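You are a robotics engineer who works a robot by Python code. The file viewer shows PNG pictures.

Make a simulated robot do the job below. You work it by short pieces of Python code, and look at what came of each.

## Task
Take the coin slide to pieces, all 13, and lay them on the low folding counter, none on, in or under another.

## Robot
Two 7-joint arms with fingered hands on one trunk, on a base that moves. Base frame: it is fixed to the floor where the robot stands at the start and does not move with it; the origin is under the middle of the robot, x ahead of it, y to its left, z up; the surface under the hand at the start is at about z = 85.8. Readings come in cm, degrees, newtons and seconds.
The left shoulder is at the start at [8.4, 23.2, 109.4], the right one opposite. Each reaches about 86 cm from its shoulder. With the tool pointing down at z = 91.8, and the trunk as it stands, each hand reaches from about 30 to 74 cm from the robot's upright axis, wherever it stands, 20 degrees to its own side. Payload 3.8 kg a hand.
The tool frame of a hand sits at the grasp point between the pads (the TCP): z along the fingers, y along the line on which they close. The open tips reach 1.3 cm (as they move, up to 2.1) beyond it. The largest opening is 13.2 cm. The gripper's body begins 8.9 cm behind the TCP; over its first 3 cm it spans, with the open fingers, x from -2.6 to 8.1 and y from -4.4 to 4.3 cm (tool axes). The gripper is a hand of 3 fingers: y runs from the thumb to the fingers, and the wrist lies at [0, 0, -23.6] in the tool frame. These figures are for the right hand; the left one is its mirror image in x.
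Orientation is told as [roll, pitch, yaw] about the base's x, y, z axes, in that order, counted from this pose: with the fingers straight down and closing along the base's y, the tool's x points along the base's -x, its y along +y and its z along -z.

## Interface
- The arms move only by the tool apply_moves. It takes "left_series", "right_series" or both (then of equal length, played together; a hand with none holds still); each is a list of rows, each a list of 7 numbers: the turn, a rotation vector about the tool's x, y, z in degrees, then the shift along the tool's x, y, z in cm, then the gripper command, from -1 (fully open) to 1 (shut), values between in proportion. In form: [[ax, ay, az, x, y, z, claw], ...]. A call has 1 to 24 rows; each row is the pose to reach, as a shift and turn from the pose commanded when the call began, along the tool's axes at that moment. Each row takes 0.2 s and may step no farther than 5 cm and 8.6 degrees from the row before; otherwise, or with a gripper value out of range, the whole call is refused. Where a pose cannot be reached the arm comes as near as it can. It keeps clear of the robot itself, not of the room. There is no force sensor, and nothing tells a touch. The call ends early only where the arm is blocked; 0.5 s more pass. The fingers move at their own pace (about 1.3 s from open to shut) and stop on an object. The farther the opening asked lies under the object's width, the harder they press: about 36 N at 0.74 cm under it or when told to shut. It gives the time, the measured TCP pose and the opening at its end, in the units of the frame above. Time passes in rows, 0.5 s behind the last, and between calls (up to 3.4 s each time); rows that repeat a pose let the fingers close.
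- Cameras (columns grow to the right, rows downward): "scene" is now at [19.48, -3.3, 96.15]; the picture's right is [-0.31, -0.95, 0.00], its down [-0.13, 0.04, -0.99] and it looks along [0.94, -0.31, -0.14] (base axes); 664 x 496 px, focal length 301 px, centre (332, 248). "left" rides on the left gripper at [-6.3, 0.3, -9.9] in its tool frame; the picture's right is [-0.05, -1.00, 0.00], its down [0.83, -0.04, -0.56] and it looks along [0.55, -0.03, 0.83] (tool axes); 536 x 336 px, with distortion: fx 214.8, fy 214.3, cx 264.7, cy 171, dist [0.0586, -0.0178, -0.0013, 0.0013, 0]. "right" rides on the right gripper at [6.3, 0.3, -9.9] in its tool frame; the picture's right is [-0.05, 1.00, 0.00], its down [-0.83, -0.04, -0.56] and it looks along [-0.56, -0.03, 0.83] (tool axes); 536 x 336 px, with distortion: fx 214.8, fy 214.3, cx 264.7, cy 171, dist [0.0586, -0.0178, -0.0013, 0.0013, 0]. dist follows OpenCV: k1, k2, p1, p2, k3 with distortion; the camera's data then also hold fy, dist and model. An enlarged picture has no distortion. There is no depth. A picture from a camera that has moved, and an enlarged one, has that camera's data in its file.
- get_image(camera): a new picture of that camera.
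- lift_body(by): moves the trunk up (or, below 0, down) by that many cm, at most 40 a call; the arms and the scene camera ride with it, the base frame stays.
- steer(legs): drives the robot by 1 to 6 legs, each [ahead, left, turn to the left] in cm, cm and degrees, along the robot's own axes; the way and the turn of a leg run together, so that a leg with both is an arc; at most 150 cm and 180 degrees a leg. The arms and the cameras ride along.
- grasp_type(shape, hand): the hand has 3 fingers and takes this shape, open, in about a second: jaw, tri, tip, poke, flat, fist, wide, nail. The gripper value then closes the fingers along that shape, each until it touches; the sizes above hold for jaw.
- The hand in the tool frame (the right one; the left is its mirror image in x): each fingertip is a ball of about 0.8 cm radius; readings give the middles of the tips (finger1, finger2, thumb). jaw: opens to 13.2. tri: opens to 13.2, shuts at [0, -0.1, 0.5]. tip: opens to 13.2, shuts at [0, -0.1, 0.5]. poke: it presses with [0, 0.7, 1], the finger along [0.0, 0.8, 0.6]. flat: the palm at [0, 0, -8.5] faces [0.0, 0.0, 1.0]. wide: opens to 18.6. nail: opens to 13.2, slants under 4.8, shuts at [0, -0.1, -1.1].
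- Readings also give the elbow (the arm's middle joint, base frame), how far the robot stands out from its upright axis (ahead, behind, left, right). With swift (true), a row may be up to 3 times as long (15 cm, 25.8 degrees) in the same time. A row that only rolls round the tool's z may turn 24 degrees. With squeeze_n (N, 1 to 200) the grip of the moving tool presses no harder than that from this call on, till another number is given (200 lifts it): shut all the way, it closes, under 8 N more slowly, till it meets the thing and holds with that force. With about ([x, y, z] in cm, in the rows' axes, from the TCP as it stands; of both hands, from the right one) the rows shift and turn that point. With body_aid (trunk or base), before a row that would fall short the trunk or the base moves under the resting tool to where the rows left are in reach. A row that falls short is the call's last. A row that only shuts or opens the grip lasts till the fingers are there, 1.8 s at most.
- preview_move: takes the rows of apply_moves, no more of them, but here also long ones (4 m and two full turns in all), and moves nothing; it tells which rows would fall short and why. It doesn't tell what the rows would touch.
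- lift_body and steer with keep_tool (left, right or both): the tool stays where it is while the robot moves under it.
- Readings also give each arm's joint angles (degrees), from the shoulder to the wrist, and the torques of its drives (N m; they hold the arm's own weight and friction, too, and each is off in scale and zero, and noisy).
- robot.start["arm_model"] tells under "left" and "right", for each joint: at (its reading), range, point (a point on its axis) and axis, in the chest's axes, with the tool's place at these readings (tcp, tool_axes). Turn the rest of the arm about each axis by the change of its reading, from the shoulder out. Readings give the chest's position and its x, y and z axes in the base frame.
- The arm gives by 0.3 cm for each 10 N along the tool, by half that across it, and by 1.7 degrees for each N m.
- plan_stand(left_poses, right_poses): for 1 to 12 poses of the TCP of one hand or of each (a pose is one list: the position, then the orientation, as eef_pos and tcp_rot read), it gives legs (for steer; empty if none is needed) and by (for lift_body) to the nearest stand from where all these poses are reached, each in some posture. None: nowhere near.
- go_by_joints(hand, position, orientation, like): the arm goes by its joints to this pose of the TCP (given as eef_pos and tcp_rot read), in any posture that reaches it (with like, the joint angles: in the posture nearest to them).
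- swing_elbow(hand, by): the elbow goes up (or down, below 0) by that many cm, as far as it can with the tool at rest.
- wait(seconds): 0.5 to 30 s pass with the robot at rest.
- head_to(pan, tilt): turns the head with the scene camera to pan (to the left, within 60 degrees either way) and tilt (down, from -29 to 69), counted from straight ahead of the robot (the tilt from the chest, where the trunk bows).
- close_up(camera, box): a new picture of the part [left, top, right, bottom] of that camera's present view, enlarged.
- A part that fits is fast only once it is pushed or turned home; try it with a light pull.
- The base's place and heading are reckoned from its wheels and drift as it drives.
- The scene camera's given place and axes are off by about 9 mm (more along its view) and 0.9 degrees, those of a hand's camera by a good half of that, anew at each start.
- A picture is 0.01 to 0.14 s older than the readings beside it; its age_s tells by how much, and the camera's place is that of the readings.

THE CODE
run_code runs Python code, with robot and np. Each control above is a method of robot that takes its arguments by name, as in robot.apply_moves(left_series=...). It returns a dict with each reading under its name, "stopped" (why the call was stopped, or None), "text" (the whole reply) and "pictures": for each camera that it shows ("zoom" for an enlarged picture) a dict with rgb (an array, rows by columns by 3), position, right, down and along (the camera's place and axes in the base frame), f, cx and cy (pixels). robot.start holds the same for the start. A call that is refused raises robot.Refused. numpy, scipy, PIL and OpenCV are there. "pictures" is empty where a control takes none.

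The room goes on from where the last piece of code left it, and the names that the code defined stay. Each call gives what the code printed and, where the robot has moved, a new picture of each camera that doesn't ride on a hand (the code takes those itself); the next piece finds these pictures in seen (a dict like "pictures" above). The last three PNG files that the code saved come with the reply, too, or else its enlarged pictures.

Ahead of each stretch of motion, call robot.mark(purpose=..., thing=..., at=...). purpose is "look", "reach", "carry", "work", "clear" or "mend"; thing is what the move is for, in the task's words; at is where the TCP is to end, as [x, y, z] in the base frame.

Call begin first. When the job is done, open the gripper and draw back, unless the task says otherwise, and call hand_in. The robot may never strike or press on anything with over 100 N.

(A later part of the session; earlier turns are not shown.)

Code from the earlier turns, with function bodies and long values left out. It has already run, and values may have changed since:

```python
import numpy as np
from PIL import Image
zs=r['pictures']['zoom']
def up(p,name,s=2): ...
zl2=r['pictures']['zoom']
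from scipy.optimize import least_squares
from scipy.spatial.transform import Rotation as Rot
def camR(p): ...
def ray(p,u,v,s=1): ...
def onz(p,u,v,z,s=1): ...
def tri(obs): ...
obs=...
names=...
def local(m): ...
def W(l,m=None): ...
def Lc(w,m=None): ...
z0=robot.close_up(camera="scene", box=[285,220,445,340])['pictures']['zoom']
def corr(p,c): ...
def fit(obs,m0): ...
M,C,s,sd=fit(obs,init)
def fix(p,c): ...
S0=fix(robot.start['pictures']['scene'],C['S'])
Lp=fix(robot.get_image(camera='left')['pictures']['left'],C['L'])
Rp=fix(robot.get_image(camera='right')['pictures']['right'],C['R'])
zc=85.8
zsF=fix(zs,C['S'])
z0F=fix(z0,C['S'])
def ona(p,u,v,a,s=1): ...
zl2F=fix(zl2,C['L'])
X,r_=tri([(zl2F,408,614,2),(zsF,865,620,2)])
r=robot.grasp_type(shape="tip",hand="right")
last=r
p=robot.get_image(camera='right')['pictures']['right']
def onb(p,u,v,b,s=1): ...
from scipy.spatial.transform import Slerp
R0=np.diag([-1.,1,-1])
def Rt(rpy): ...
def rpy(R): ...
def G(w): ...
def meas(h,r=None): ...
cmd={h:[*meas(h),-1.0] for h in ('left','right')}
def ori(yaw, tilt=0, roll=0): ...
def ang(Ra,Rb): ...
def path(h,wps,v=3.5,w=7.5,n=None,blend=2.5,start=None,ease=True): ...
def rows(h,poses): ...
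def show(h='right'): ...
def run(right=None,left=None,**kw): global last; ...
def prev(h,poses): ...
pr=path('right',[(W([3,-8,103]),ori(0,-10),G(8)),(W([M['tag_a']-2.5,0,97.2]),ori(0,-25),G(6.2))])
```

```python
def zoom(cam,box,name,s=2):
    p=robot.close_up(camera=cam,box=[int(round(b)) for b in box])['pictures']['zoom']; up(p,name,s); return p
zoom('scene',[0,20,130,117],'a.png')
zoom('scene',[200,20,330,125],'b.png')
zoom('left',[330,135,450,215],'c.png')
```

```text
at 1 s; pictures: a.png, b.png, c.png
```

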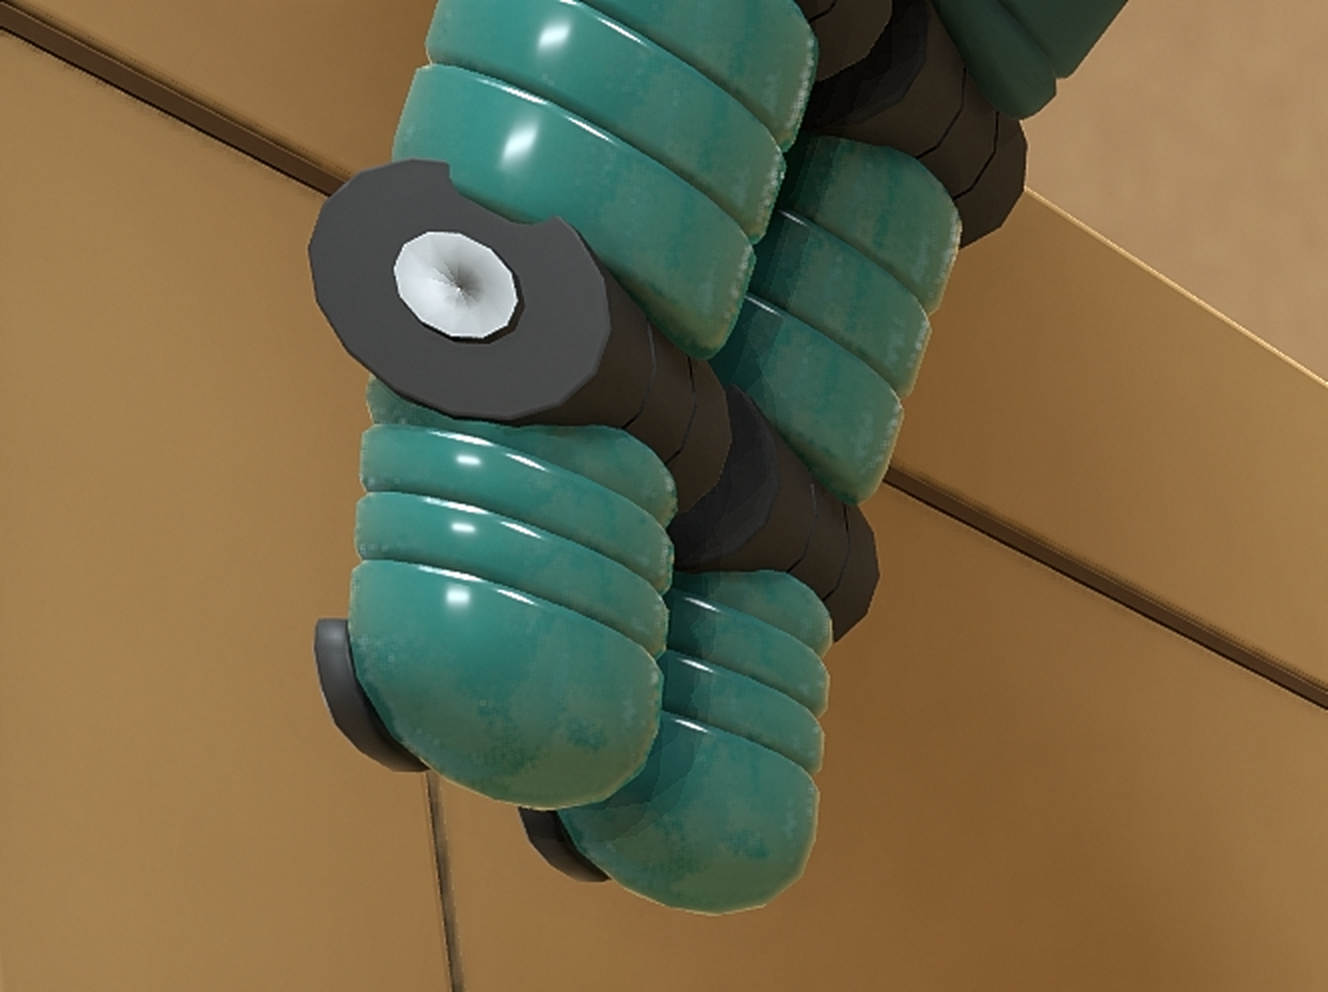

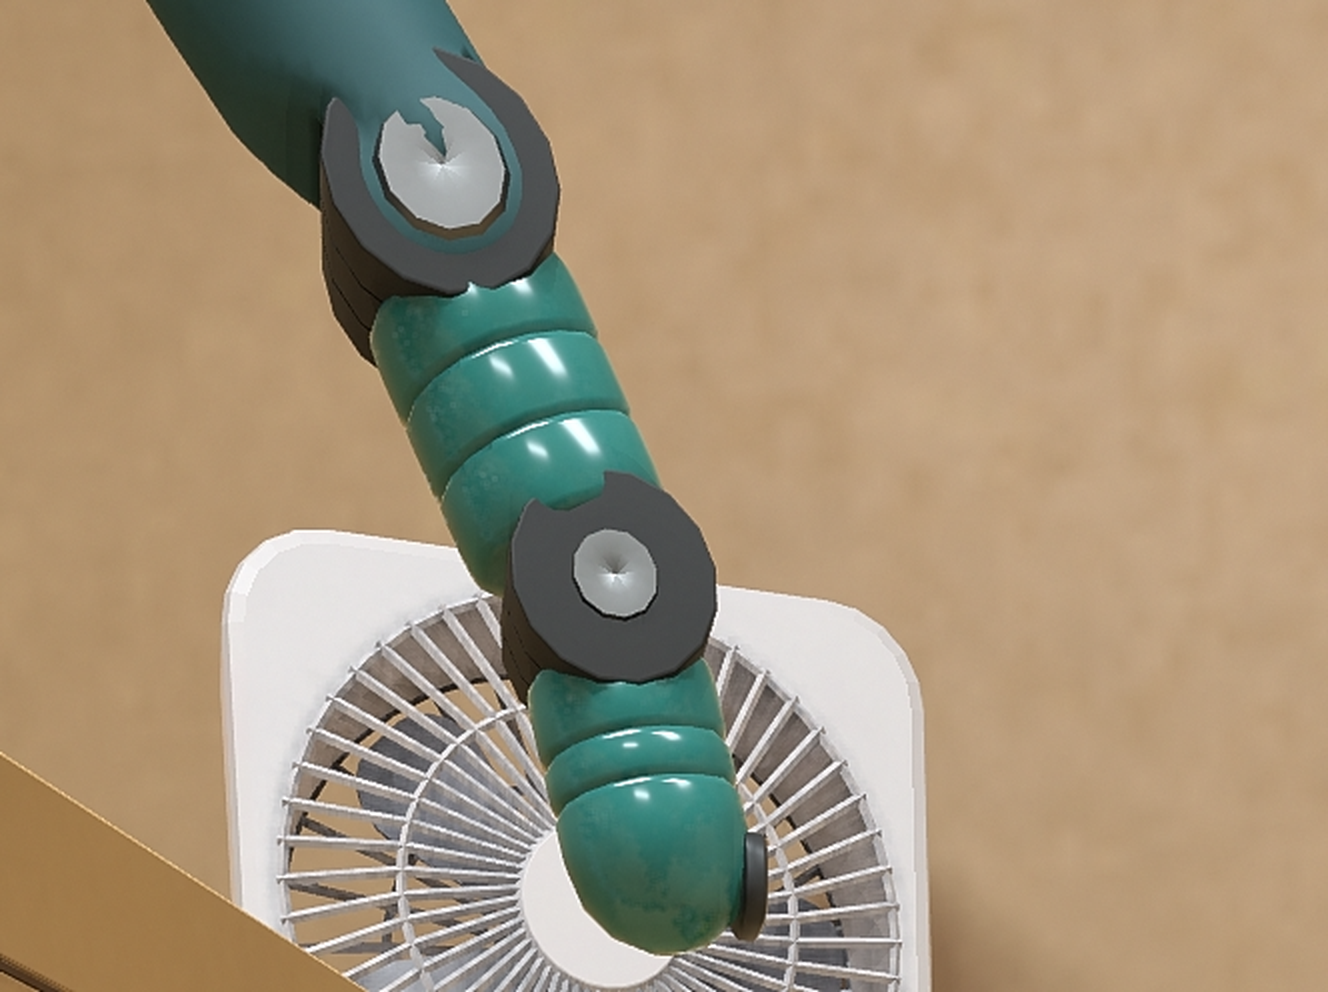

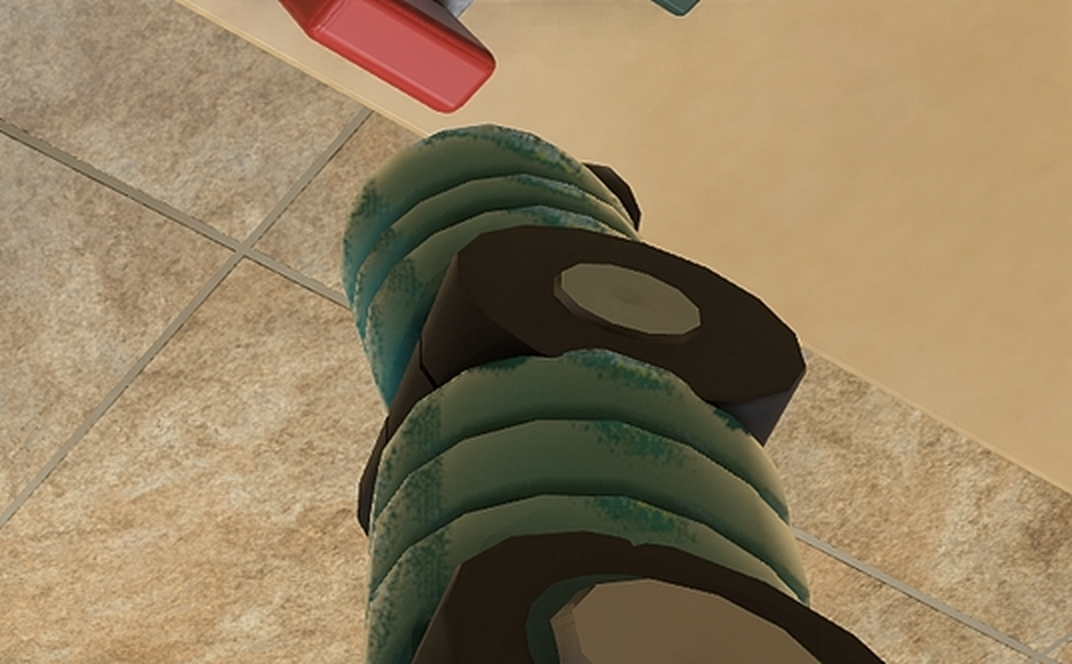

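```python
def Rz(d): return Rot.from_euler('z',d,degrees=True).as_matrix()
def Ry(d): return Rot.from_euler('y',d,degrees=True).as_matrix()
def Rx(d): return Rot.from_euler('x',d,degrees=True).as_matrix()
def pframe(yaw,lean=0,roll=0):
    # yaw in slide frame; lean>0: wrist leans toward the tool's +x (camera side); roll>0: wrist leans toward the fingers' side
    return Rz(M['yaw']+yaw)@R0@Ry(-lean)@Rx(roll)
def pinch(P,Rp,width,f=1,zt=0.47):
    D=width+1.6; phi=np.degrees(np.arcsin(1.2/D))*f
    R=Rp@Rz(phi); return np.array(P)-R@np.array([0.6*f,-0.03,zt]),R
def pw(width): return np.sqrt((width+1.6)**2-1.44)-1.65
Rp=pframe(180,-45)
print('wrist dir',Lc(W([0,0,0])-Rp[:,2]), 'roll check',Lc(W([0,0,0])-pframe(180,0,20)[:,2]))
tagP=W([M['tag_a'],0,92.0])
pg,Rg=pinch(tagP,Rp,4.41)
hov=pg+np.array([0,0,3.0])-Rg[:,2]*2
mid=(W([-1,-14,106]),pframe(100,-15),G(9))
pl,Rl=pinch(W([2,-32,86.7]),pframe(100,33),4.41)
seq=[mid,(hov,Rg,G(5.6)),(pg,Rg,G(5.6)),(pg+[0,0,4],Rg,G(4)),((pg+pl)/2+[0,0,10],pframe(140,-5),G(4)),(pl+[0,0,3],Rl,G(4)),(pl,Rl,G(4)),(pl+[0,0,8],Rl,G(4)),
 (W([0,-8,98]),pframe(150,0,10),0),(W([0,-2.8,90]),pframe(180,0,20),0),(W([0,2.8,90]),pframe(180,0,20),0),(W([0,-20,87]),pframe(180,0,20),0),(W([11.9,4.5,90]),pframe(180,0,0),0),(W([11.9,4.5,90]),pframe(270,0,0),0)]
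prev('right',seq)
prev('right',[(W([0,0,100]),pframe(60),0),(W([11.9,4.5,90]),pframe(30),0),(W([11.9,4.5,90]),pframe(10),0),(W([11.9,4.5,90]),pframe(0),0),(W([11.9,4.5,90]),pframe(-15),0),(W([11.9,4.5,90]),pframe(-30),0)])
```

```text
wrist dir [-0.71  0.    0.71] roll check [-0.   -0.34  0.94]
right hand would fall short: row 2, 3, 4, 5, 13, 14 (row 2: joint 2 at its end (1 is at the shoulder); short by 8.8 cm and 37.0 degrees; another posture of the arm reaches the last pose; with body_aid the robot looks for a place from which the rows are in reach)
right fingertips at the last pose, as now bent (base frame): [[68.6, -19.0, 89.5], [67.6, -21.1, 89.5], [54.6, -13.6, 89.6]]
right hand would fall short: row 1, 2, 3, 4, 5, 6 (row 1: joint 2 at its end (1 is at the shoulder); short by 2.9 cm and 4.0 degrees; another posture of the arm reaches the last pose; with body_aid the robot looks for a place from which the rows are in reach)
right fingertips at the last pose, as now bent (base frame): [[66.8, -11.7, 89.5], [68.2, -13.6, 89.5], [55.2, -21.1, 89.6]]
at 1 s; pictures: scene
```

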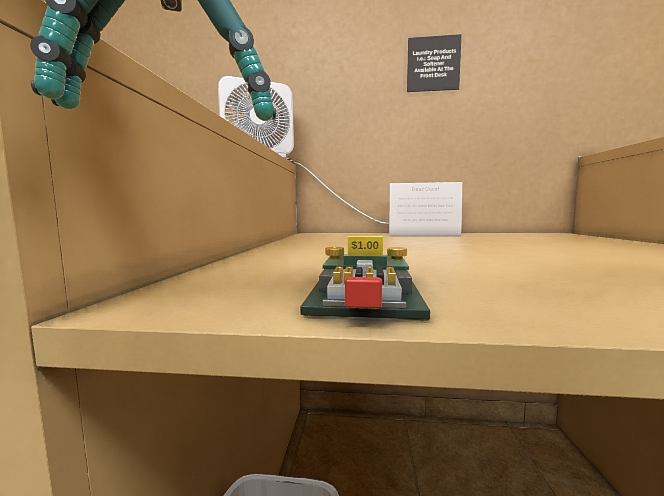

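```python
AM=robot.start['arm_model']
def chest(r=None):
    r=r or last
    return np.array(r['chest position'],float),np.array(r['chest axes'],float).T
def fk(h,q,ch=None,full=False):
    m=AM[h];cp,cR=ch or chest()
    R=np.eye(3);t=np.zeros(3);pts=[];axs=[]
    for i in range(7):
        ax=np.array(m['axis'][i]);ax=ax/np.linalg.norm(ax);pt=np.array(m['point'][i])
        pts.append(cp+cR@(R@pt+t));axs.append(cR@R@ax)
        Ri=Rot.from_rotvec(ax*np.radians(q[i]-m['at'][i])).as_matrix()
        t=t+R@(pt-Ri@pt);R=R@Ri
    p=cp+cR@(R@np.array(m['tcp'])+t);Rr=cR@R@np.array(m['tool_axes']).T
    return (p,Rr,np.array(pts),np.array(axs)) if full else (p,Rr)
print(fk('right',last['right_joint angles']),last['right_eef_pos'])
def ik(h,p,R,q0,ch=None,wc=0.0,elz=None):
    rg=np.array(AM[h]['range'])
    def f(q):
        pp,RR,pts,_=fk(h,q,ch,True)
        e=[pp-p,np.degrees(Rot.from_matrix(R.T@RR).as_rotvec())*0.5,(q-q0)*0.002]
        if elz is not None:e.append([(pts[3][2]-elz)*0.1])
        return np.concatenate(e)
    s=least_squares(f,np.clip(q0,rg[:,0]+1,rg[:,1]-1),bounds=(rg[:,0],rg[:,1]))
    return s.x,np.linalg.norm(s.fun[:6]),fk(h,s.x,ch,True)[2][3]
rng=np.random.default_rng(0)
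def sols(h,p,R,ch=None,n=25):
    rg=np.array(AM[h]['range']);out=[]
    for i in range(n):
        q,e,el=ik(h,p,R,rng.uniform(rg[:,0],rg[:,1]),ch)
        if e<0.1: out.append((np.min(np.minimum(q-rg[:,0],rg[:,1]-q)),q,el))
    out.sort(key=lambda x:-x[0]);return out
for nm,(p,R) in dict(tag=(pg,Rg),ins=(W([0,0,90]),pframe(180,0,20)),ins90=(W([0,0,90]),pframe(90)),nut=(W([11.9,4.5,90]),pframe(180)),place=(pl,Rl)).items():
    print(nm)
    for mg,q,el in sols('right',p,R)[:7]: print('  ',round(mg),q.round(),el.round())
```

```text
(array([ 35.07, -33.07, 111.98]), array([[-1.,  0., -0.],
       [ 0.,  1.,  0.],
       [ 0.,  0., -1.]])) [35.1, -33.12, 112.01]
tag
   16 [ 139.   62. -110.  128. -119.   84.   46.] [ 34. -37. 122.]
   2 [ 63. -13.   3. 126. 134. 113. -70.] [ 25. -11.  82.]
   0 [ 63. -11.   1. 126. 136. 115. -68.] [ 26. -13.  82.]
   0 [  93.   57.  -55.  127.   43. -115. -158.] [ 36. -40. 103.]
   0 [  93.   57.  -55.  127. -137.  115.   22.] [ 36. -40. 103.]
   0 [  93.   57.  -55.  127. -137.  115.   22.] [ 36. -40. 103.]
   0 [  93.   57.  -55.  127.   43. -115. -158.] [ 36. -40. 103.]
ins
   26 [ 82.  70. -37. 118. -90.  87.  -1.] [ 30. -48. 104.]
   25 [ 138.   81. -111.  119.  -71.   52.   -7.] [ 28. -46. 121.]
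   25 [109.  81. -74. 119. -80.  67.  -2.] [ 29. -48. 114.]
   25 [120.  82. -89. 119. -77.  60.  -4.] [ 29. -48. 117.]
   8 [-38. 139.  66. 110. -64.  52. -13.] [ 26. -45. 121.]
   7 [  71.   52.  -15.  117. -101.  108.   -3.] [ 31. -43.  94.]
   0 [-19. 147.  40. 110. 133. -40. 156.] [ 25. -41. 126.]
ins90
   35 [132.  68. -99. 109. 107. -77. -90.] [ 34. -41. 120.]
   27 [ 143.   66. -114.  109.  -67.   68.   86.] [ 33. -39. 124.]
   24 [112.  67. -72. 109. -81.  91.  93.] [ 35. -42. 113.]
   13 [100.  62. -55. 108. -88. 102.  94.] [ 35. -42. 107.]
   3 [ 163.   52. -144.  108.  -45.   50.   72.] [ 31. -32. 131.]
   0 [  89.   53.  -37.  108.   84. -115.  -86.] [ 36. -40. 101.]
   0 [  89.   53.  -37.  108.   84. -115.  -86.] [ 36. -40. 101.]
nut
   31 [124.  55. -92.  73. -73.  84. -21.] [ 38. -35. 116.]
   28 [121.  55. -86.  73. -77.  87. -20.] [ 38. -36. 114.]
   24 [117.  54. -79.  73. -81.  91. -20.] [ 38. -36. 113.]
   17 [109.  52. -65.  73. -90.  98. -19.] [ 39. -36. 109.]
   16 [ 144.   48. -131.   73.  -45.   66.  -32.] [ 37. -30. 124.]
   16 [108.  51. -63.  73. -92.  99. -19.] [ 39. -36. 109.]
   14 [106.  51. -59.  73. -94. 101. -19.] [ 39. -36. 108.]
place
   38 [-28.  88.  49. 101. -54.  76.  25.] [  4. -56. 109.]
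   26 [ -7.  79.  42. 102. -65.  89.  32.] [  4. -56. 102.]
   21 [ 107.  126. -102.  105.  -41.   65.   12.] [  6. -54. 117.]
   18 [148.  48. 129. 104.  61.  82. -72.] [ 34. -34. 126.]
   13 [ 146.  131. -128.  104.  124.  -76. -159.] [  4. -55. 111.]
   13 [ 28. 134. -48. 104.  -3.  55. -17.] [ 12. -49. 126.]
   13 [   8.   69.   42.  103.  105. -102. -143.] [  6. -55.  96.]
at 1 s; pictures: none, as the robot has not moved
```

```python
Rp=pframe(180,-42)
tagP=W([M['tag_a'],0,92.0])
pg,Rg=pinch(tagP,Rp,4.41)
hov=pg+np.array([0,0,5.0])-Rg[:,2]*4
q0=np.array(last['right_joint angles'])
qh,e,el=ik('right',hov,Rg,np.array([139,62,-110,128,-119,84,46.]));print(qh,e,el,Lc(hov))
for t in np.linspace(0,1,11):
    p,R,pts,_=fk('right',q0+(qh-q0)*t,None,True);print(Lc(p),R[:,2],pts[3],Lc(pts[5]))
pl_=path('left',[(W([0,17,100]),pframe(90),-1)])
prev('left',pl_)
ql=np.array(last['left_joint angles'])
print(ik('left',W([0,17,100]),pframe(90),ql))
```

```text
[ 148.15   65.43 -103.44  127.71 -103.93   87.71   37.97] 0.00027984901451751 [ 31.51 -38.48 126.04] [ 3.31  0.09 99.92]
[ -4.95 -21.37 111.98] [-0.  0. -1.] [ 11.34 -48.93 126.74] [ -4.93 -21.36 135.62]
[ -2.5  -23.34 109.61] [ 0.05  0.04 -1.  ] [ 11.01 -51.3  123.59] [ -3.14 -24.61 133.2 ]
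[ -0.41 -23.67 106.69] [ 0.08  0.07 -0.99] [ 11.96 -52.97 120.4 ] [ -1.41 -25.9  130.2 ]
[  1.29 -22.33 103.71] [ 0.1   0.08 -0.99] [ 14.06 -53.83 117.58] [  0.02 -25.14 127.14]
[  2.52 -19.57 101.07] [ 0.12  0.08 -0.99] [ 17.05 -53.8  115.53] [  0.83 -22.52 124.47]
[  3.2  -15.85  99.07] [ 0.14  0.06 -0.99] [ 20.56 -52.88 114.51] [  0.69 -18.54 122.42]
[  3.38 -11.73  97.8 ] [ 0.19  0.01 -0.98] [ 24.18 -51.12 114.7 ] [ -0.56 -13.85 121.01]
[ 3.21 -7.73 97.25] [ 0.26 -0.06 -0.96] [ 27.45 -48.64 116.11] [ -2.9   -9.15 120.04]
[ 2.96 -4.28 97.39] [ 0.36 -0.13 -0.92] [ 29.96 -45.58 118.63] [ -6.01  -5.02 119.25]
[ 2.92 -1.63 98.24] [ 0.48 -0.21 -0.85] [ 31.4  -42.13 122.04] [ -9.4   -1.88 118.41]
[ 3.31  0.09 99.92] [ 0.6  -0.29 -0.74] [ 31.51 -38.48 126.04] [-12.5    0.09 117.49]
every row is in reach
left fingertips at the last pose, as now bent (base frame): [[49.9, 3.9, 99.4], [48.9, 1.7, 99.4], [62.9, -3.6, 99.5]]
(array([ 149.05,   34.04, -111.  ,   66.84,  -47.68,   81.61,   27.11]), np.float64(0.000519307679631701), array([ 36.11,  21.73, 126.01]))
at 1 s; pictures: scene
```

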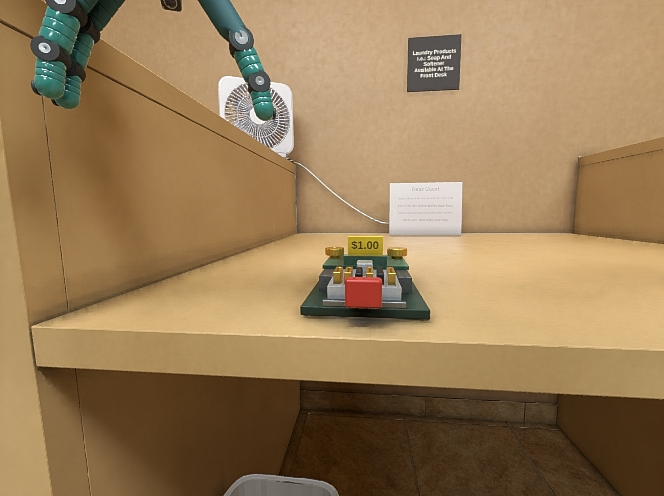

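```python
fl=lambda v:[round(float(x),2) for x in v]
robot.mark(purpose="clear", thing="room over the coin slide", at=fl(W([0,17,100])))
run(left=pl_)
robot.mark(purpose="reach", thing="price plate", at=fl(pg))
last=robot.go_by_joints(hand='right',position=fl(hov),orientation=fl(rpy(Rg)),like=fl(qh))
cmd['right']=[hov.copy(),Rg.copy(),-1.0]
print(last['stopped']);show()
def proj(p,X):
    q=camR(p).T@(np.array(X)-p['position']);x,y=q[0]/q[2],q[1]/q[2]
    if p.get('dist') is not None:
        k1,k2,p1,p2,k3=p['dist'];r2=x*x+y*y;f=1+k1*r2+k2*r2*r2
        x,y=x*f+2*p1*x*y+p2*(r2+2*x*x),y*f+p1*(r2+2*y*y)+2*p2*x*y
        return np.array([p['f']*x+p['cx'],p['fy']*y+p['cy']])
    return np.array([p['f']*x+p['cx'],p['f']*y+p['cy']])
CK={'scene':'S','left':'L','right':'R'}
def look(cam,X,span,name,s=2):
    p=robot.get_image(camera=cam)['pictures'][cam];H,Wd=p['rgb'].shape[:2]
    q=fix(p,C[CK[cam]]);u,v=proj(q,X);d=np.linalg.norm(X-q['position'])
    hw=span/2/d*p['f'];hh=hw*H/Wd
    box=[max(0,u-hw),max(0,v-hh),min(Wd,u+hw),min(H,v+hh)]
    return zoom(cam,box,name,s)
L1=look('left',W([5,0,89]),24,'a.png')
R1=look('right',W([7,0,89]),22,'b.png')
```

```text
left t 3.6 tcp(slide) [ 0.05 17.15 99.89] rot [0.1, 0.2, 65.0] err [ 0.11  0.11 -0.11] 0.41 w 13.18 tips [[-1.25, 7.45, 0.52], [1.18, 7.4, 0.48], [0.08, -7.37, 0.33]] q [148.8, 34.3, -110.8, 66.7, -47.8, 81.8, 27.1] chest [4.21, 0.08, 107.31]
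None
right t 7.9 tcp(slide) [ 3.34  0.02 99.92] rot [-10.2, 40.9, 139.2] err [-0.   -0.08 -0.  ] 0.14 w 13.19 tips [[1.19, 7.4, 0.49], [-1.15, 7.4, 0.51], [-0.03, -7.49, 0.39]] q [144.2, 65.7, -99.2, 127.8, -105.0, 90.4, 37.6] chest [4.06, -0.07, 107.55]
at 8 s; pictures: scene, a.png, b.png
```

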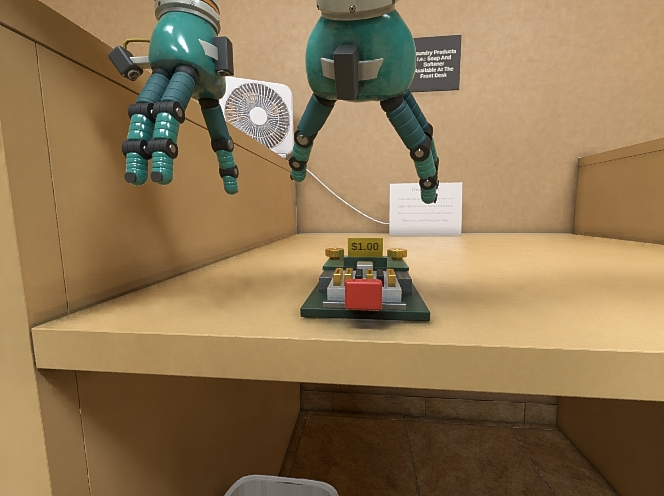

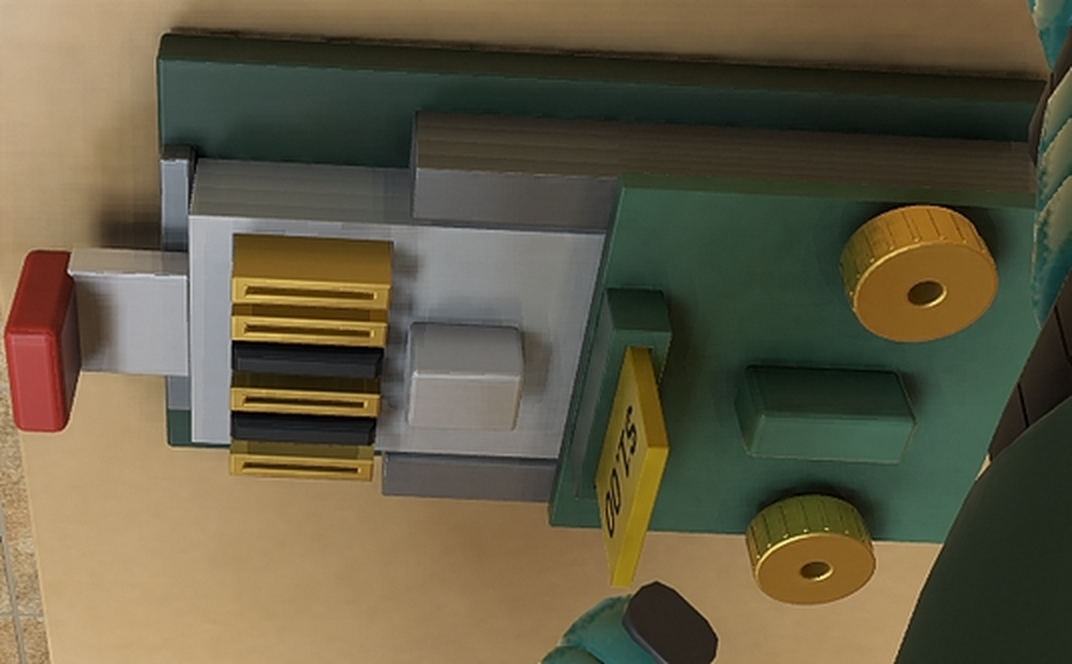

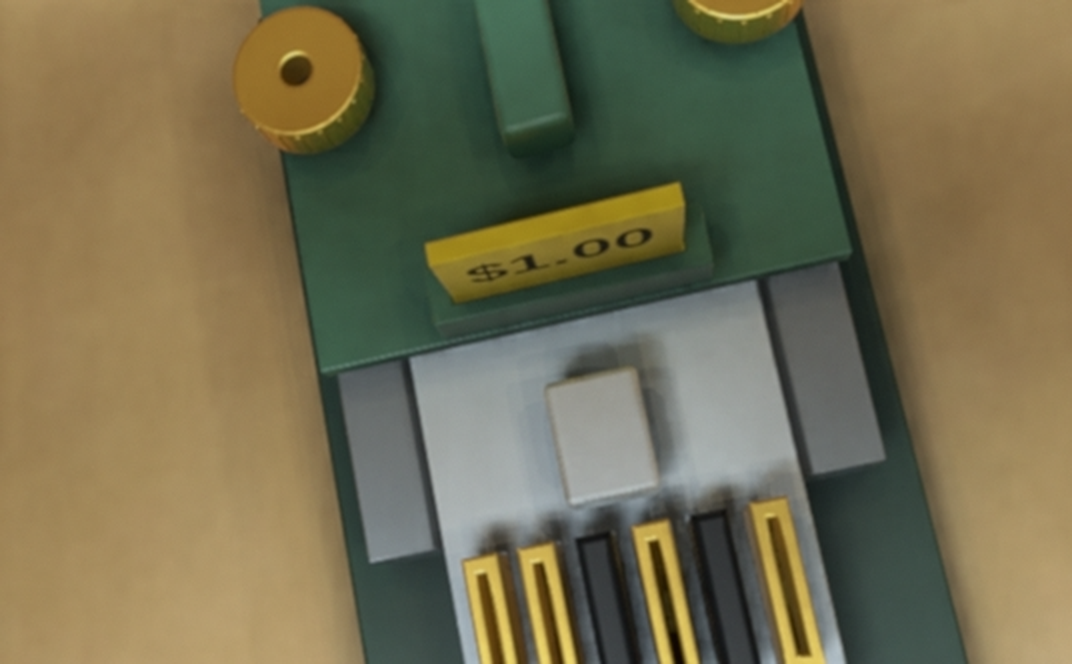

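```python
def add(k,c,p,u,v): obs.setdefault(k,[]).append((c,p,u,v))
for k,u,v in [('baseFL',160,58),('baseFR',167,446),('slFL',190,216),('slFR',191,442),('railFL',414,168),('railFR',384,494),('covFL',621,192),('covFR',551,526),
  ('tagFL',647,446),('tagRL',668,447),('tagFR',611,584),('tagRR',630,585),('nutL',925,292),('nutR',817,570),('i1FL',233,279),('i1FR',233,304),('i1RL',390,283),('i1RR',388,308),
  ('i6FL',230,455),('i6FR',230,475),('i6RL',374,460),('i6RR',373,480),('i4FL',232,389),('i4FR',231,411),('i4RL',380,394),('i4RR',379,415),('i2FL',232,318),('i2FR',232,341),('i2RL',388,322),('i2RR',387,345)]: add(k,'L',L1,u,v)
for k,u,v in [('nutL',295,67),('covFL',321,373),('covFR',851,253),('railFL',370,562),('railFR',886,459),('tagRL',426,243),('tagRR',679,182),('tagFL',429,265),('tagFR',684,203),
  ('i1RL',462,560),('i1RR',499,554),('i2RL',517,549),('i2RR',553,544),('i4RL',633,526),('i4RR',669,520),('i6RL',750,503),('i6RR',787,497)]: add(k,'R',R1,u,v)
def vkey(c,p): return (c,)+tuple(np.round(p['position'],1))
def fit2(obs,m0,extra=None):
    views=sorted({vkey(c,p) for o in obs.values() for c,p,u,v in o});nv=len(views);nn=len(names)
    flat=[(k,c,views.index(vkey(c,p)),p,ray(p,u,v,2)) for k,o in obs.items() for c,p,u,v in o]
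    vp={i:p for k,c,i,p,d in flat}
    def res(x):
        m=dict(zip(names,x));Cc=dict(zip('LRS',x[nn:nn+18].reshape(3,6)));V=x[nn+18:].reshape(nv,6);L=local(m);out=[]
        cams={i:corr(vp[i],Cc[views[i][0]]+V[i]) for i in range(nv)}
        for k,c,i,p,d in flat:
            pos,R=cams[i];q=R.T@(W(L[k],m)-pos);out+=list((q[:2]/q[2]-d[:2])*q[2]/0.035)
        for c in 'LR': out+=list(Cc[c][:3]/0.3)+list(Cc[c][3:]/0.3)
        out+=list(Cc['S'][:3]/np.array([.5,.5,.8]))+list(Cc['S'][3:]/0.55)
        out+=list((V/np.array([.05,.05,.05,.1,.1,.1])).ravel())
        out+=list((x[:nn]-np.array([m0[n] for n in names]))/20)
        return np.array(out)
    s=least_squares(res,np.r_[[m0[n] for n in names],np.zeros(18+6*nv)],loss='soft_l1',f_scale=2)
    sd=np.sqrt(np.diag(np.linalg.inv(s.jac.T@s.jac)))
    for j,(k,c,i,p,d) in enumerate(flat):
        if np.linalg.norm(s.fun[2*j:2*j+2])>2.5: print('  outlier',k,c,i,s.fun[2*j:2*j+2]*.035)
    print(views,s.x[nn+18:].reshape(nv,6))
    return dict(zip(names,s.x)),dict(zip('LRS',s.x[nn:nn+18].reshape(3,6))),s,sd
Mold=M
M,C,s,sd=fit2(obs,M)
print({n:(round(float(M[n]),2),round(float(e),2)) for n,e in zip(names,sd)});print(C)
```

```text
outlier tagFR R 2 [ 0.08 -0.08]
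  outlier baseFR R 2 [0.17 0.17]
  outlier baseFR L 1 [ 0.09 -0.02]
  outlier baseRR R 2 [-0.34 -0.06]
[('L', np.float64(55.3), np.float64(1.2), np.float64(115.4)), ('L', np.float64(58.6), np.float64(5.4), np.float64(109.8)), ('R', np.float64(29.0), np.float64(-32.8), np.float64(122.0)), ('R', np.float64(49.2), np.float64(-17.6), np.float64(111.4)), ('S', np.float64(19.5), np.float64(-3.3), np.float64(96.2))] [[ 0.01 -0.01 -0.01 -0.05 -0.03 -0.08]
 [ 0.    0.01 -0.    0.06  0.03  0.04]
 [ 0.   -0.01 -0.01  0.01 -0.01  0.02]
 [-0.01  0.01  0.02 -0.02 -0.01 -0.04]
 [-0.   -0.    0.    0.02  0.    0.01]]
{'x0': (49.09, 0.08), 'y0': (-16.42, 0.05), 'yaw': (-25.36, 0.17), 'tag_a': (6.66, 0.02), 'tag_t': (0.39, 0.02), 'tag_w': (4.38, 0.02), 'tag_z': (93.06, 0.2), 'nut_a': (11.78, 0.04), 'nut_b': (4.45, 0.02), 'nut_z': (90.98, 0.2), 'cov_a0': (5.97, 0.02), 'cov_a1': (15.44, 0.06), 'cov_w': (10.72, 0.04), 'cov_z': (89.45, 0.2), 'ins_l': (3.15, 0.02), 'ins_t': (0.69, 0.01), 'ins_p': (1.1, 0.0), 'ins_z': (90.12, 0.2), 'sl_a0': (-2.58, 0.02), 'sl_w': (7.16, 0.04), 'sl_z': (88.91, 0.2), 'rail_a0': (1.99, 0.02), 'rail_w': (10.34, 0.04), 'rail_z': (88.94, 0.2), 'base_a0': (-3.36, 0.02), 'base_a1': (15.57, 0.1), 'base_w': (12.33, 0.05), 'base_z': (87.03, 0.2), 'kn_a0': (2.23, 0.02), 'kn_a1': (4.49, 0.02), 'kn_w': (1.67, 0.03), 'kn_z': (90.37, 0.2), 'ch_a0': (9.44, 0.03), 'ch_a1': (12.69, 0.05), 'ch_w': (1.24, 0.03), 'ch_z': (90.87, 0.2)}
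{'L': array([ 0.78,  0.21, -0.36,  0.07,  0.01, -0.44]), 'R': array([-0.34,  0.31,  0.32, -0.05, -0.16, -0.12]), 'S': array([-0.26, -0.32,  1.07,  1.01,  0.11,  0.46])}
at 8 s; pictures: none, as the robot has not moved
```

```python
Rp=pframe(180,-42)
tagP=W([M['tag_a'],0,M['tag_z']-0.65])
pg,Rg=pinch(tagP,Rp,4.38)
print(pw(4.38))
run(path('right',[(pg+[0,0,2.2],Rg,G(5.8))],v=2.0))
def tips(h='right'):
    p,R=meas(h);return [p+R@np.array(t) for t in last[h+'_fingertips']]
from PIL import ImageDraw
def overlay(p,cam,name,s=2,pts=(),balls=True,model=True,keys=None):
    q=fix(p,C[CK[cam]]);im=Image.fromarray(p['rgb']);im=im.resize((int(im.width*s),int(im.height*s)),Image.LANCZOS);d=ImageDraw.Draw(im)
    def uv(X): return (proj(q,X)+0.5)*s-0.5
    if balls:
        for X in tips():
            c=X-q['position'];dist=np.linalg.norm(c);n=c/dist;e1=np.cross(n,[0.3,0.2,1]);e1/=np.linalg.norm(e1);e2=np.cross(n,e1)
            ring=[tuple(uv(X+0.8*(np.cos(t)*e1+np.sin(t)*e2))) for t in np.linspace(0,2*np.pi,37)]
            d.line(ring,fill=(255,0,255),width=1);u,v=uv(X);d.ellipse([u-2,v-2,u+2,v+2],fill=(255,0,255))
    if model:
        for k,l in local(M).items():
            if keys and not any(k.startswith(x) for x in keys):continue
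            u,v=uv(W(l));d.ellipse([u-2,v-2,u+2,v+2],fill=(255,0,0))
    for X in pts:
        u,v=uv(X);d.line([u-6,v,u+6,v],fill=(0,255,255));d.line([u,v-6,u,v+6],fill=(0,255,255))
    im.save(name)
def three(X,span=(12,12,12),keys=None,**kw):
    out={}
    for cam,nm,sp in zip(('scene','left','right'),'abc',span):
        if sp: out[cam]=look(cam,X,sp,nm+'.png');overlay(out[cam],cam,nm+'.png',keys=keys,**kw)
    return out
print([Lc(t) for t in tips()])
V1=three(W([6.3,0,93.5]),(13,14,13))
```

```text
4.208361545688351
right t 9.5 tcp(slide) [ 5.83  0.07 94.61] rot [-10.2, 40.9, 139.1] err [-0.07  0.02  0.05] 0.18 w 6.48 tips [[1.24, 3.74, 0.47], [-1.13, 3.73, 0.51], [-0.06, -4.24, 0.41]] q [138.2, 65.7, -103.9, 125.8, -113.7, 85.3, 38.3] chest [4.1, -0.01, 107.48]
[array([ 6.48, -3.84, 94.57]), array([ 4.79, -3.35, 92.99]), array([ 6.71,  4.24, 94.83])]
at 9 s; pictures: scene, a.png, b.png, c.png
```

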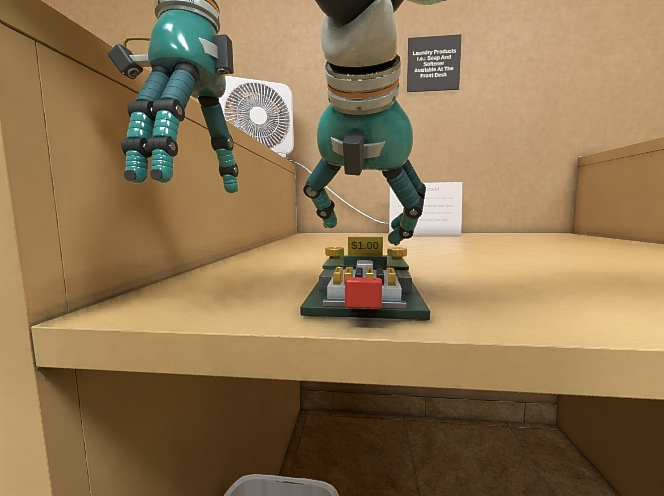

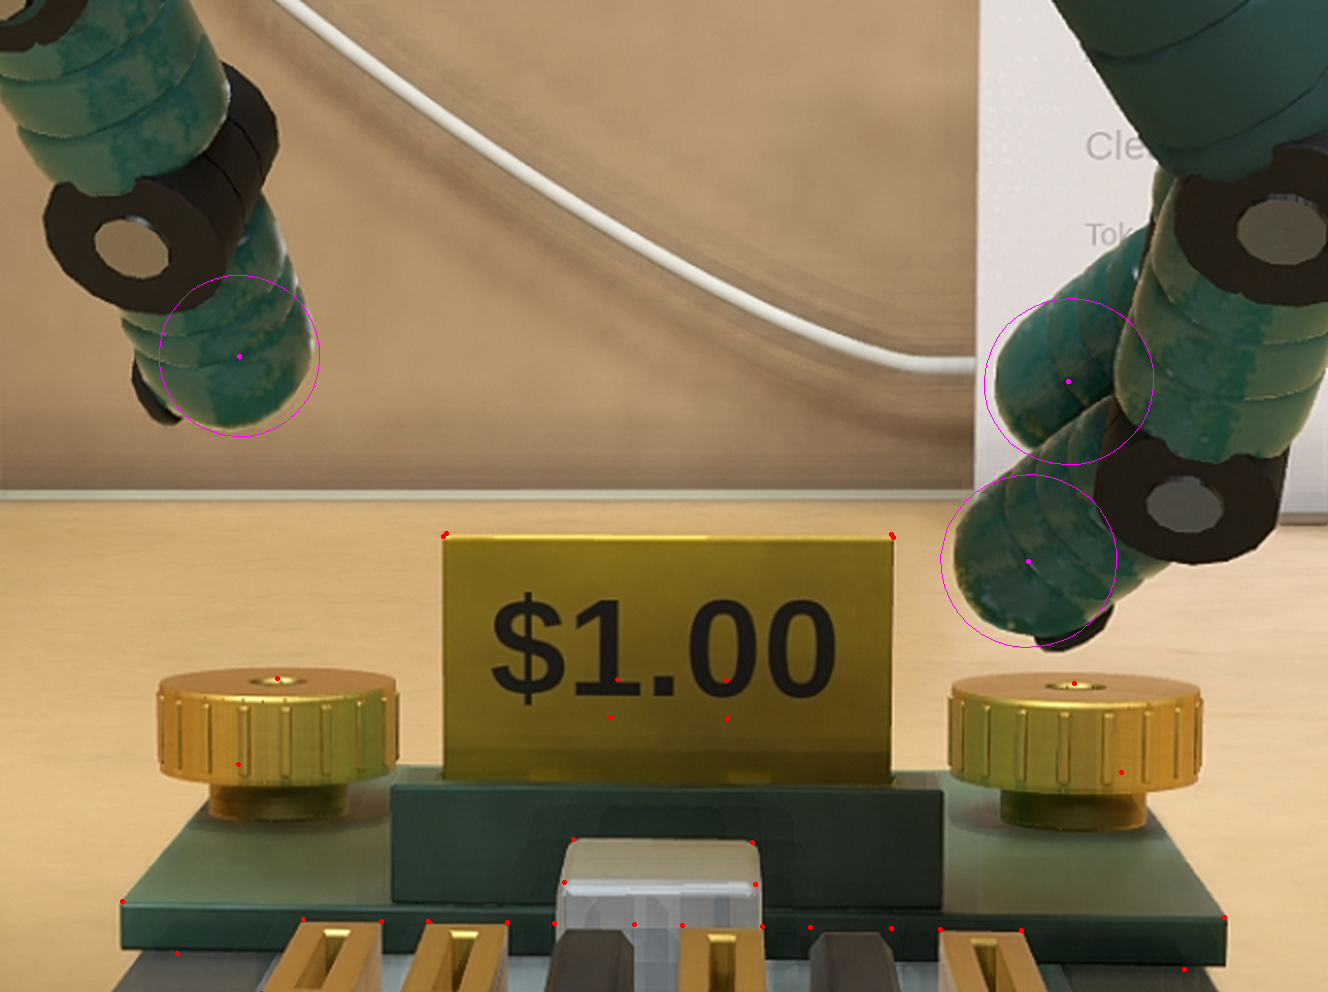

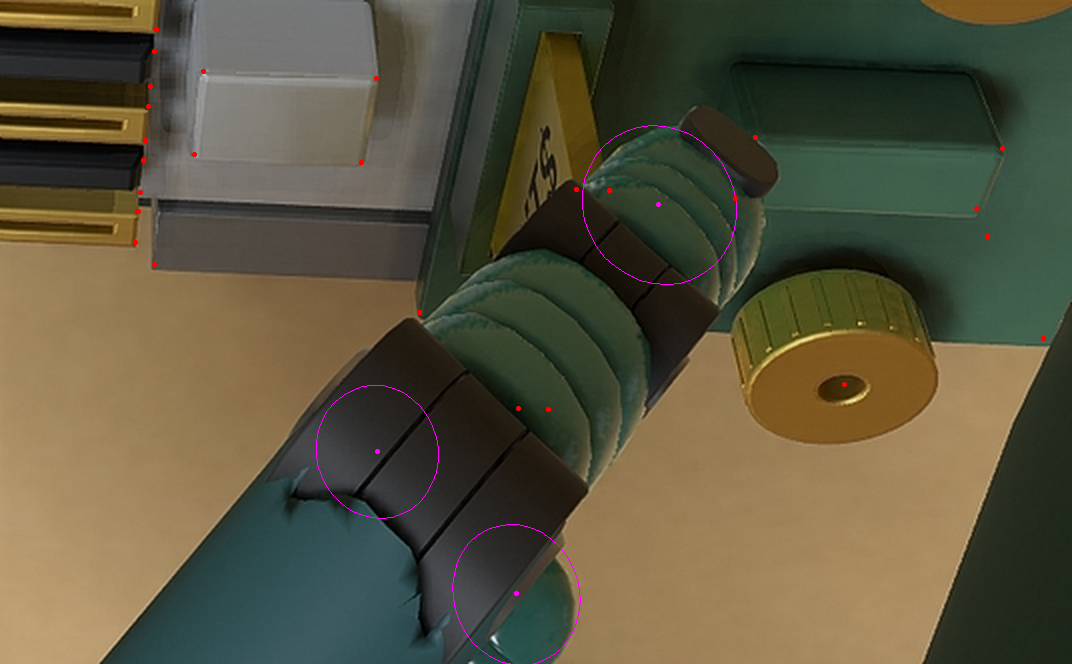

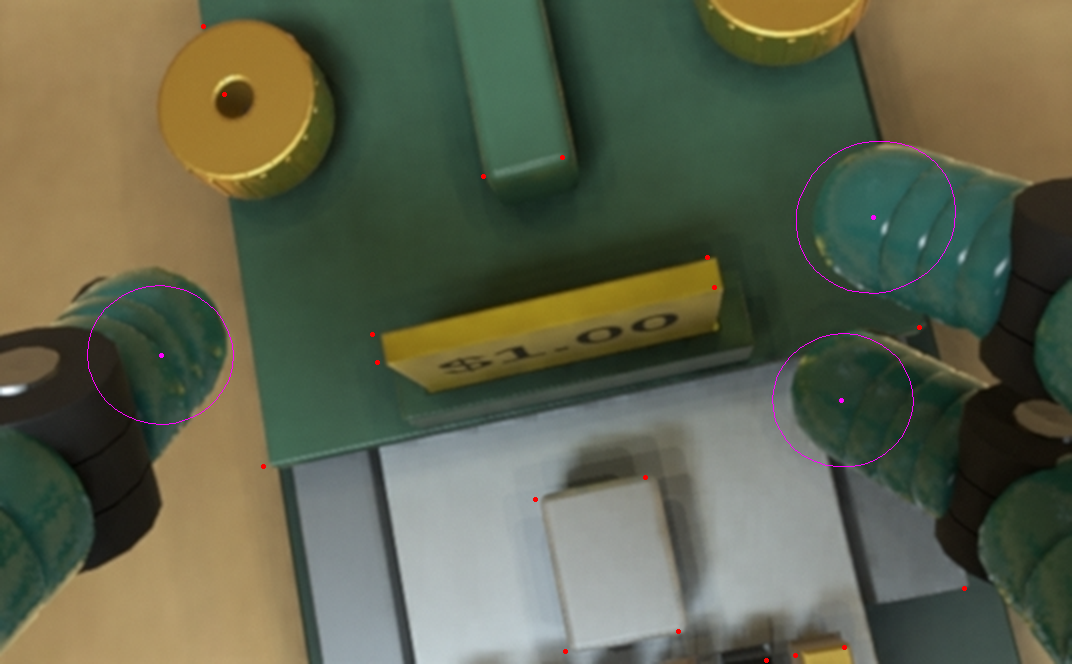

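```python
bdir=W([0,1,0])-W([0,0,0]);adir=W([1,0,0])-W([0,0,0]);Z=np.array([0,0,1.])
pg2=pg-0.15*bdir+0.05*adir
run(path('right',[(pg2,Rg,G(4.9))],v=1.2))
print([Lc(t) for t in tips()])
def grip(g,h='right',n=1,**kw):
    p,R,_=cmd[h];return run(**{h:[[p,R,g]]*n},**kw)
grip(G(2.8),squeeze_n=9)
print([Lc(t) for t in tips()])
V2=three(W([6.3,0,92]),(13,14,13))
```

```text
right t 10.7 tcp(slide) [ 5.91 -0.11 92.34] rot [-10.2, 40.9, 139.1] err [-0.06 -0.03 -0.02] 0.18 w 4.9 tips [[1.16, 3.25, 0.51], [-1.17, 3.13, 0.53], [-0.02, -3.29, 0.45]] q [135.4, 64.8, -104.8, 126.2, -117.0, 84.7, 40.6] chest [4.1, 0.0, 107.48]
[array([ 6.6 , -3.53, 92.29]), array([ 4.94, -2.94, 90.76]), array([ 6.7 ,  3.11, 92.43])]
right t 11.8 tcp(slide) [ 5.95 -0.03 92.31] rot [-10.3, 41.0, 139.1] err [ 0.01  0.03 -0.05] 0.11 w 3.83 tips [[1.19, 2.85, 0.5], [-1.17, 2.11, 0.31], [0.0, -2.65, 0.35]] q [135.4, 64.8, -104.7, 126.2, -117.0, 84.7, 40.5] chest [4.11, 0.03, 107.48]
[array([ 6.72, -3.06, 92.33]), array([ 4.99, -1.86, 91.03]), array([ 6.58,  2.57, 92.41])]
at 12 s; pictures: scene, a.png, b.png, c.png
```

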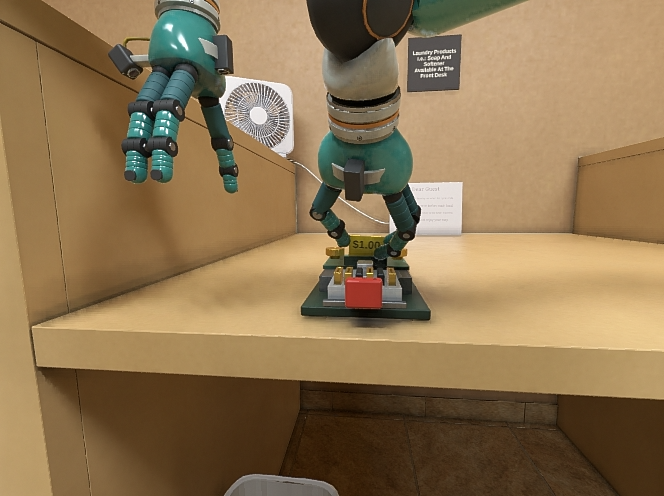

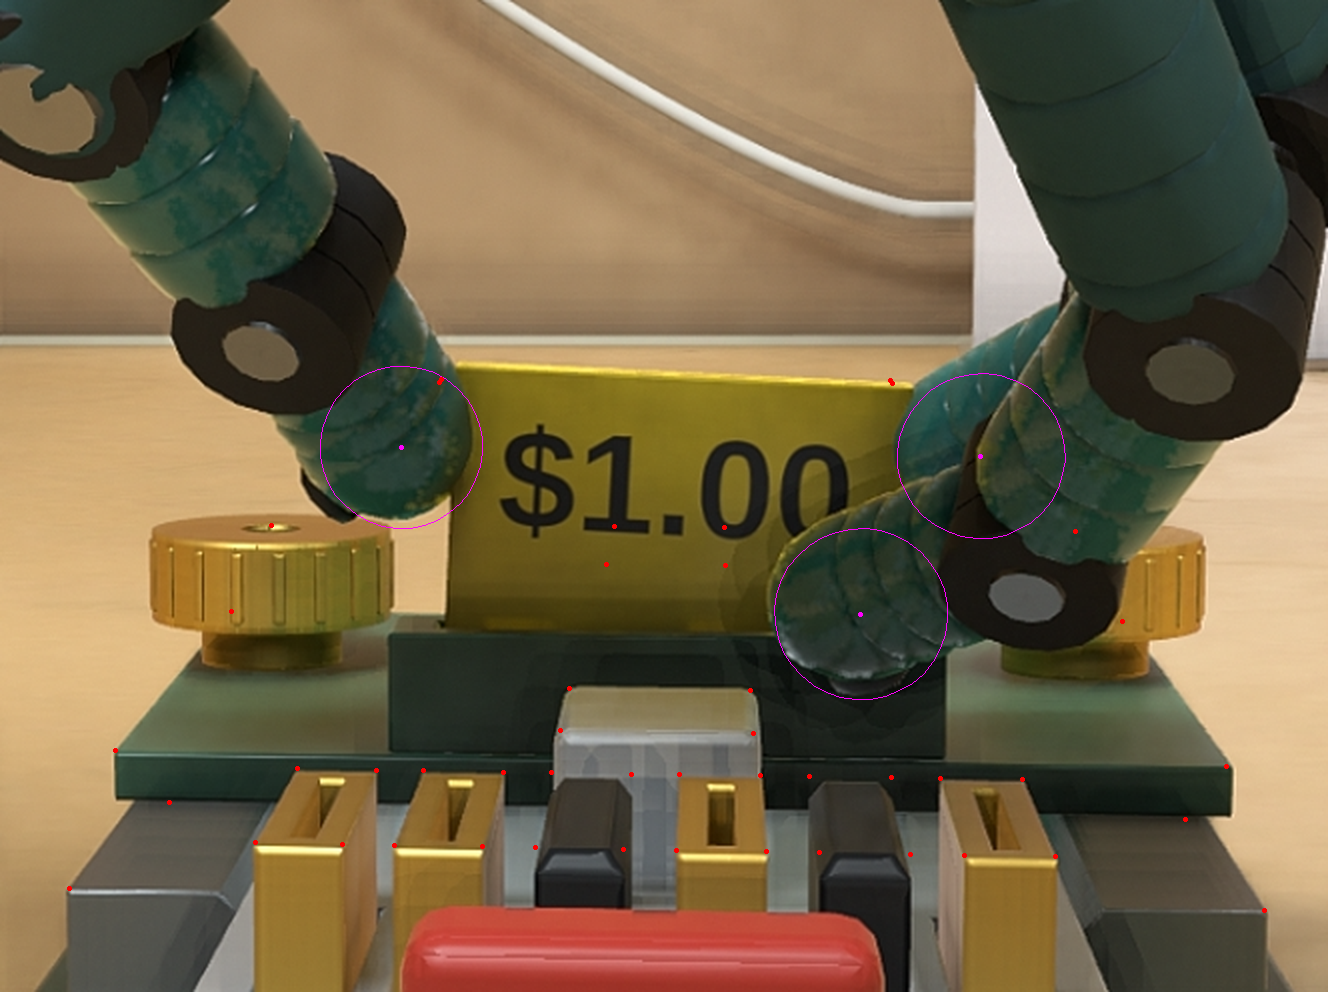

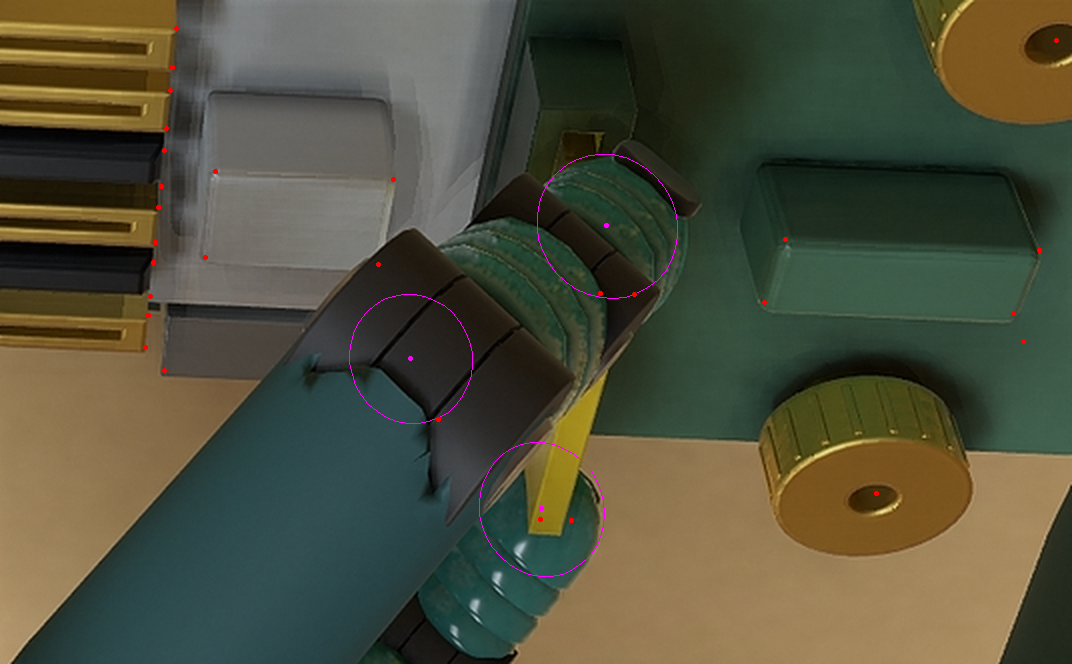

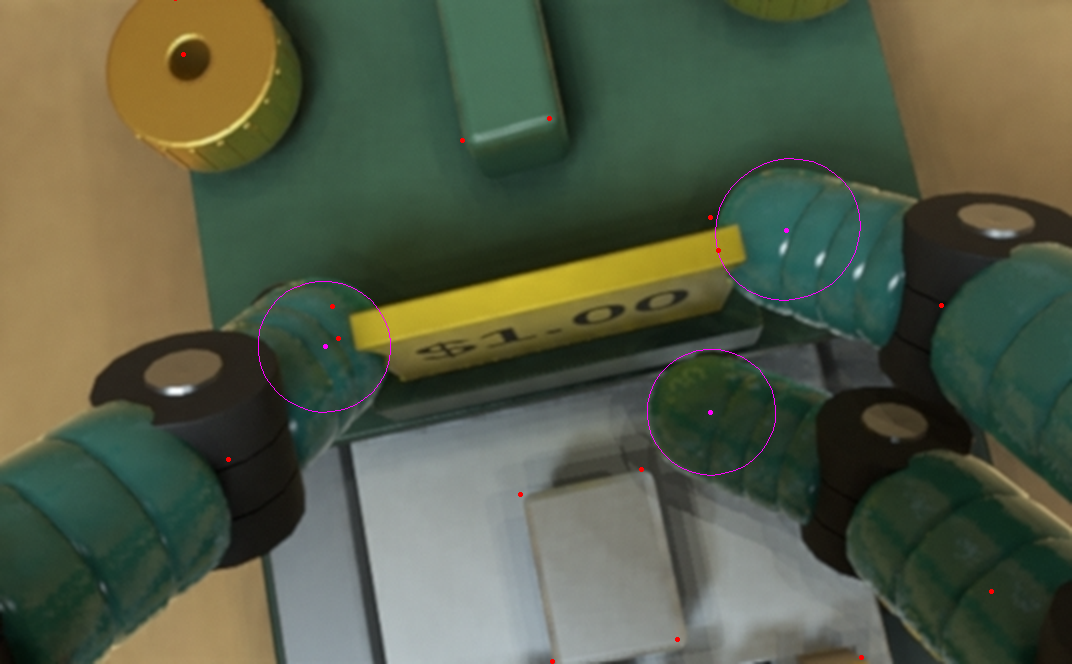

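```python
robot.mark(purpose="carry", thing="price plate", at=fl(W([14,-24,86.8])))
run(path('right',[(pg2+0.15*bdir+0.4*Z,None,None),(pg2+0.18*bdir+3.2*Z,None,None)],v=0.8,blend=0.3))
print([Lc(t) for t in tips()])
V3=three(W([6.3,0,93]),(14,16,14))
```

```text
right t 13.6 tcp(slide) [ 5.88  0.15 95.59] rot [-10.2, 40.8, 139.1] err [-0.06  0.06  0.03] 0.23 w 3.58 tips [[1.18, 2.96, 0.63], [-1.15, 1.92, 0.29], [-0.02, -2.66, 0.28]] q [138.4, 66.1, -102.2, 125.5, -112.6, 86.3, 37.1] chest [4.1, 0.0, 107.48]
[array([ 6.71, -2.99, 95.49]), array([ 4.94, -1.5 , 94.37]), array([ 6.45,  2.76, 95.72])]
at 14 s; pictures: scene, a.png, b.png, c.png
```

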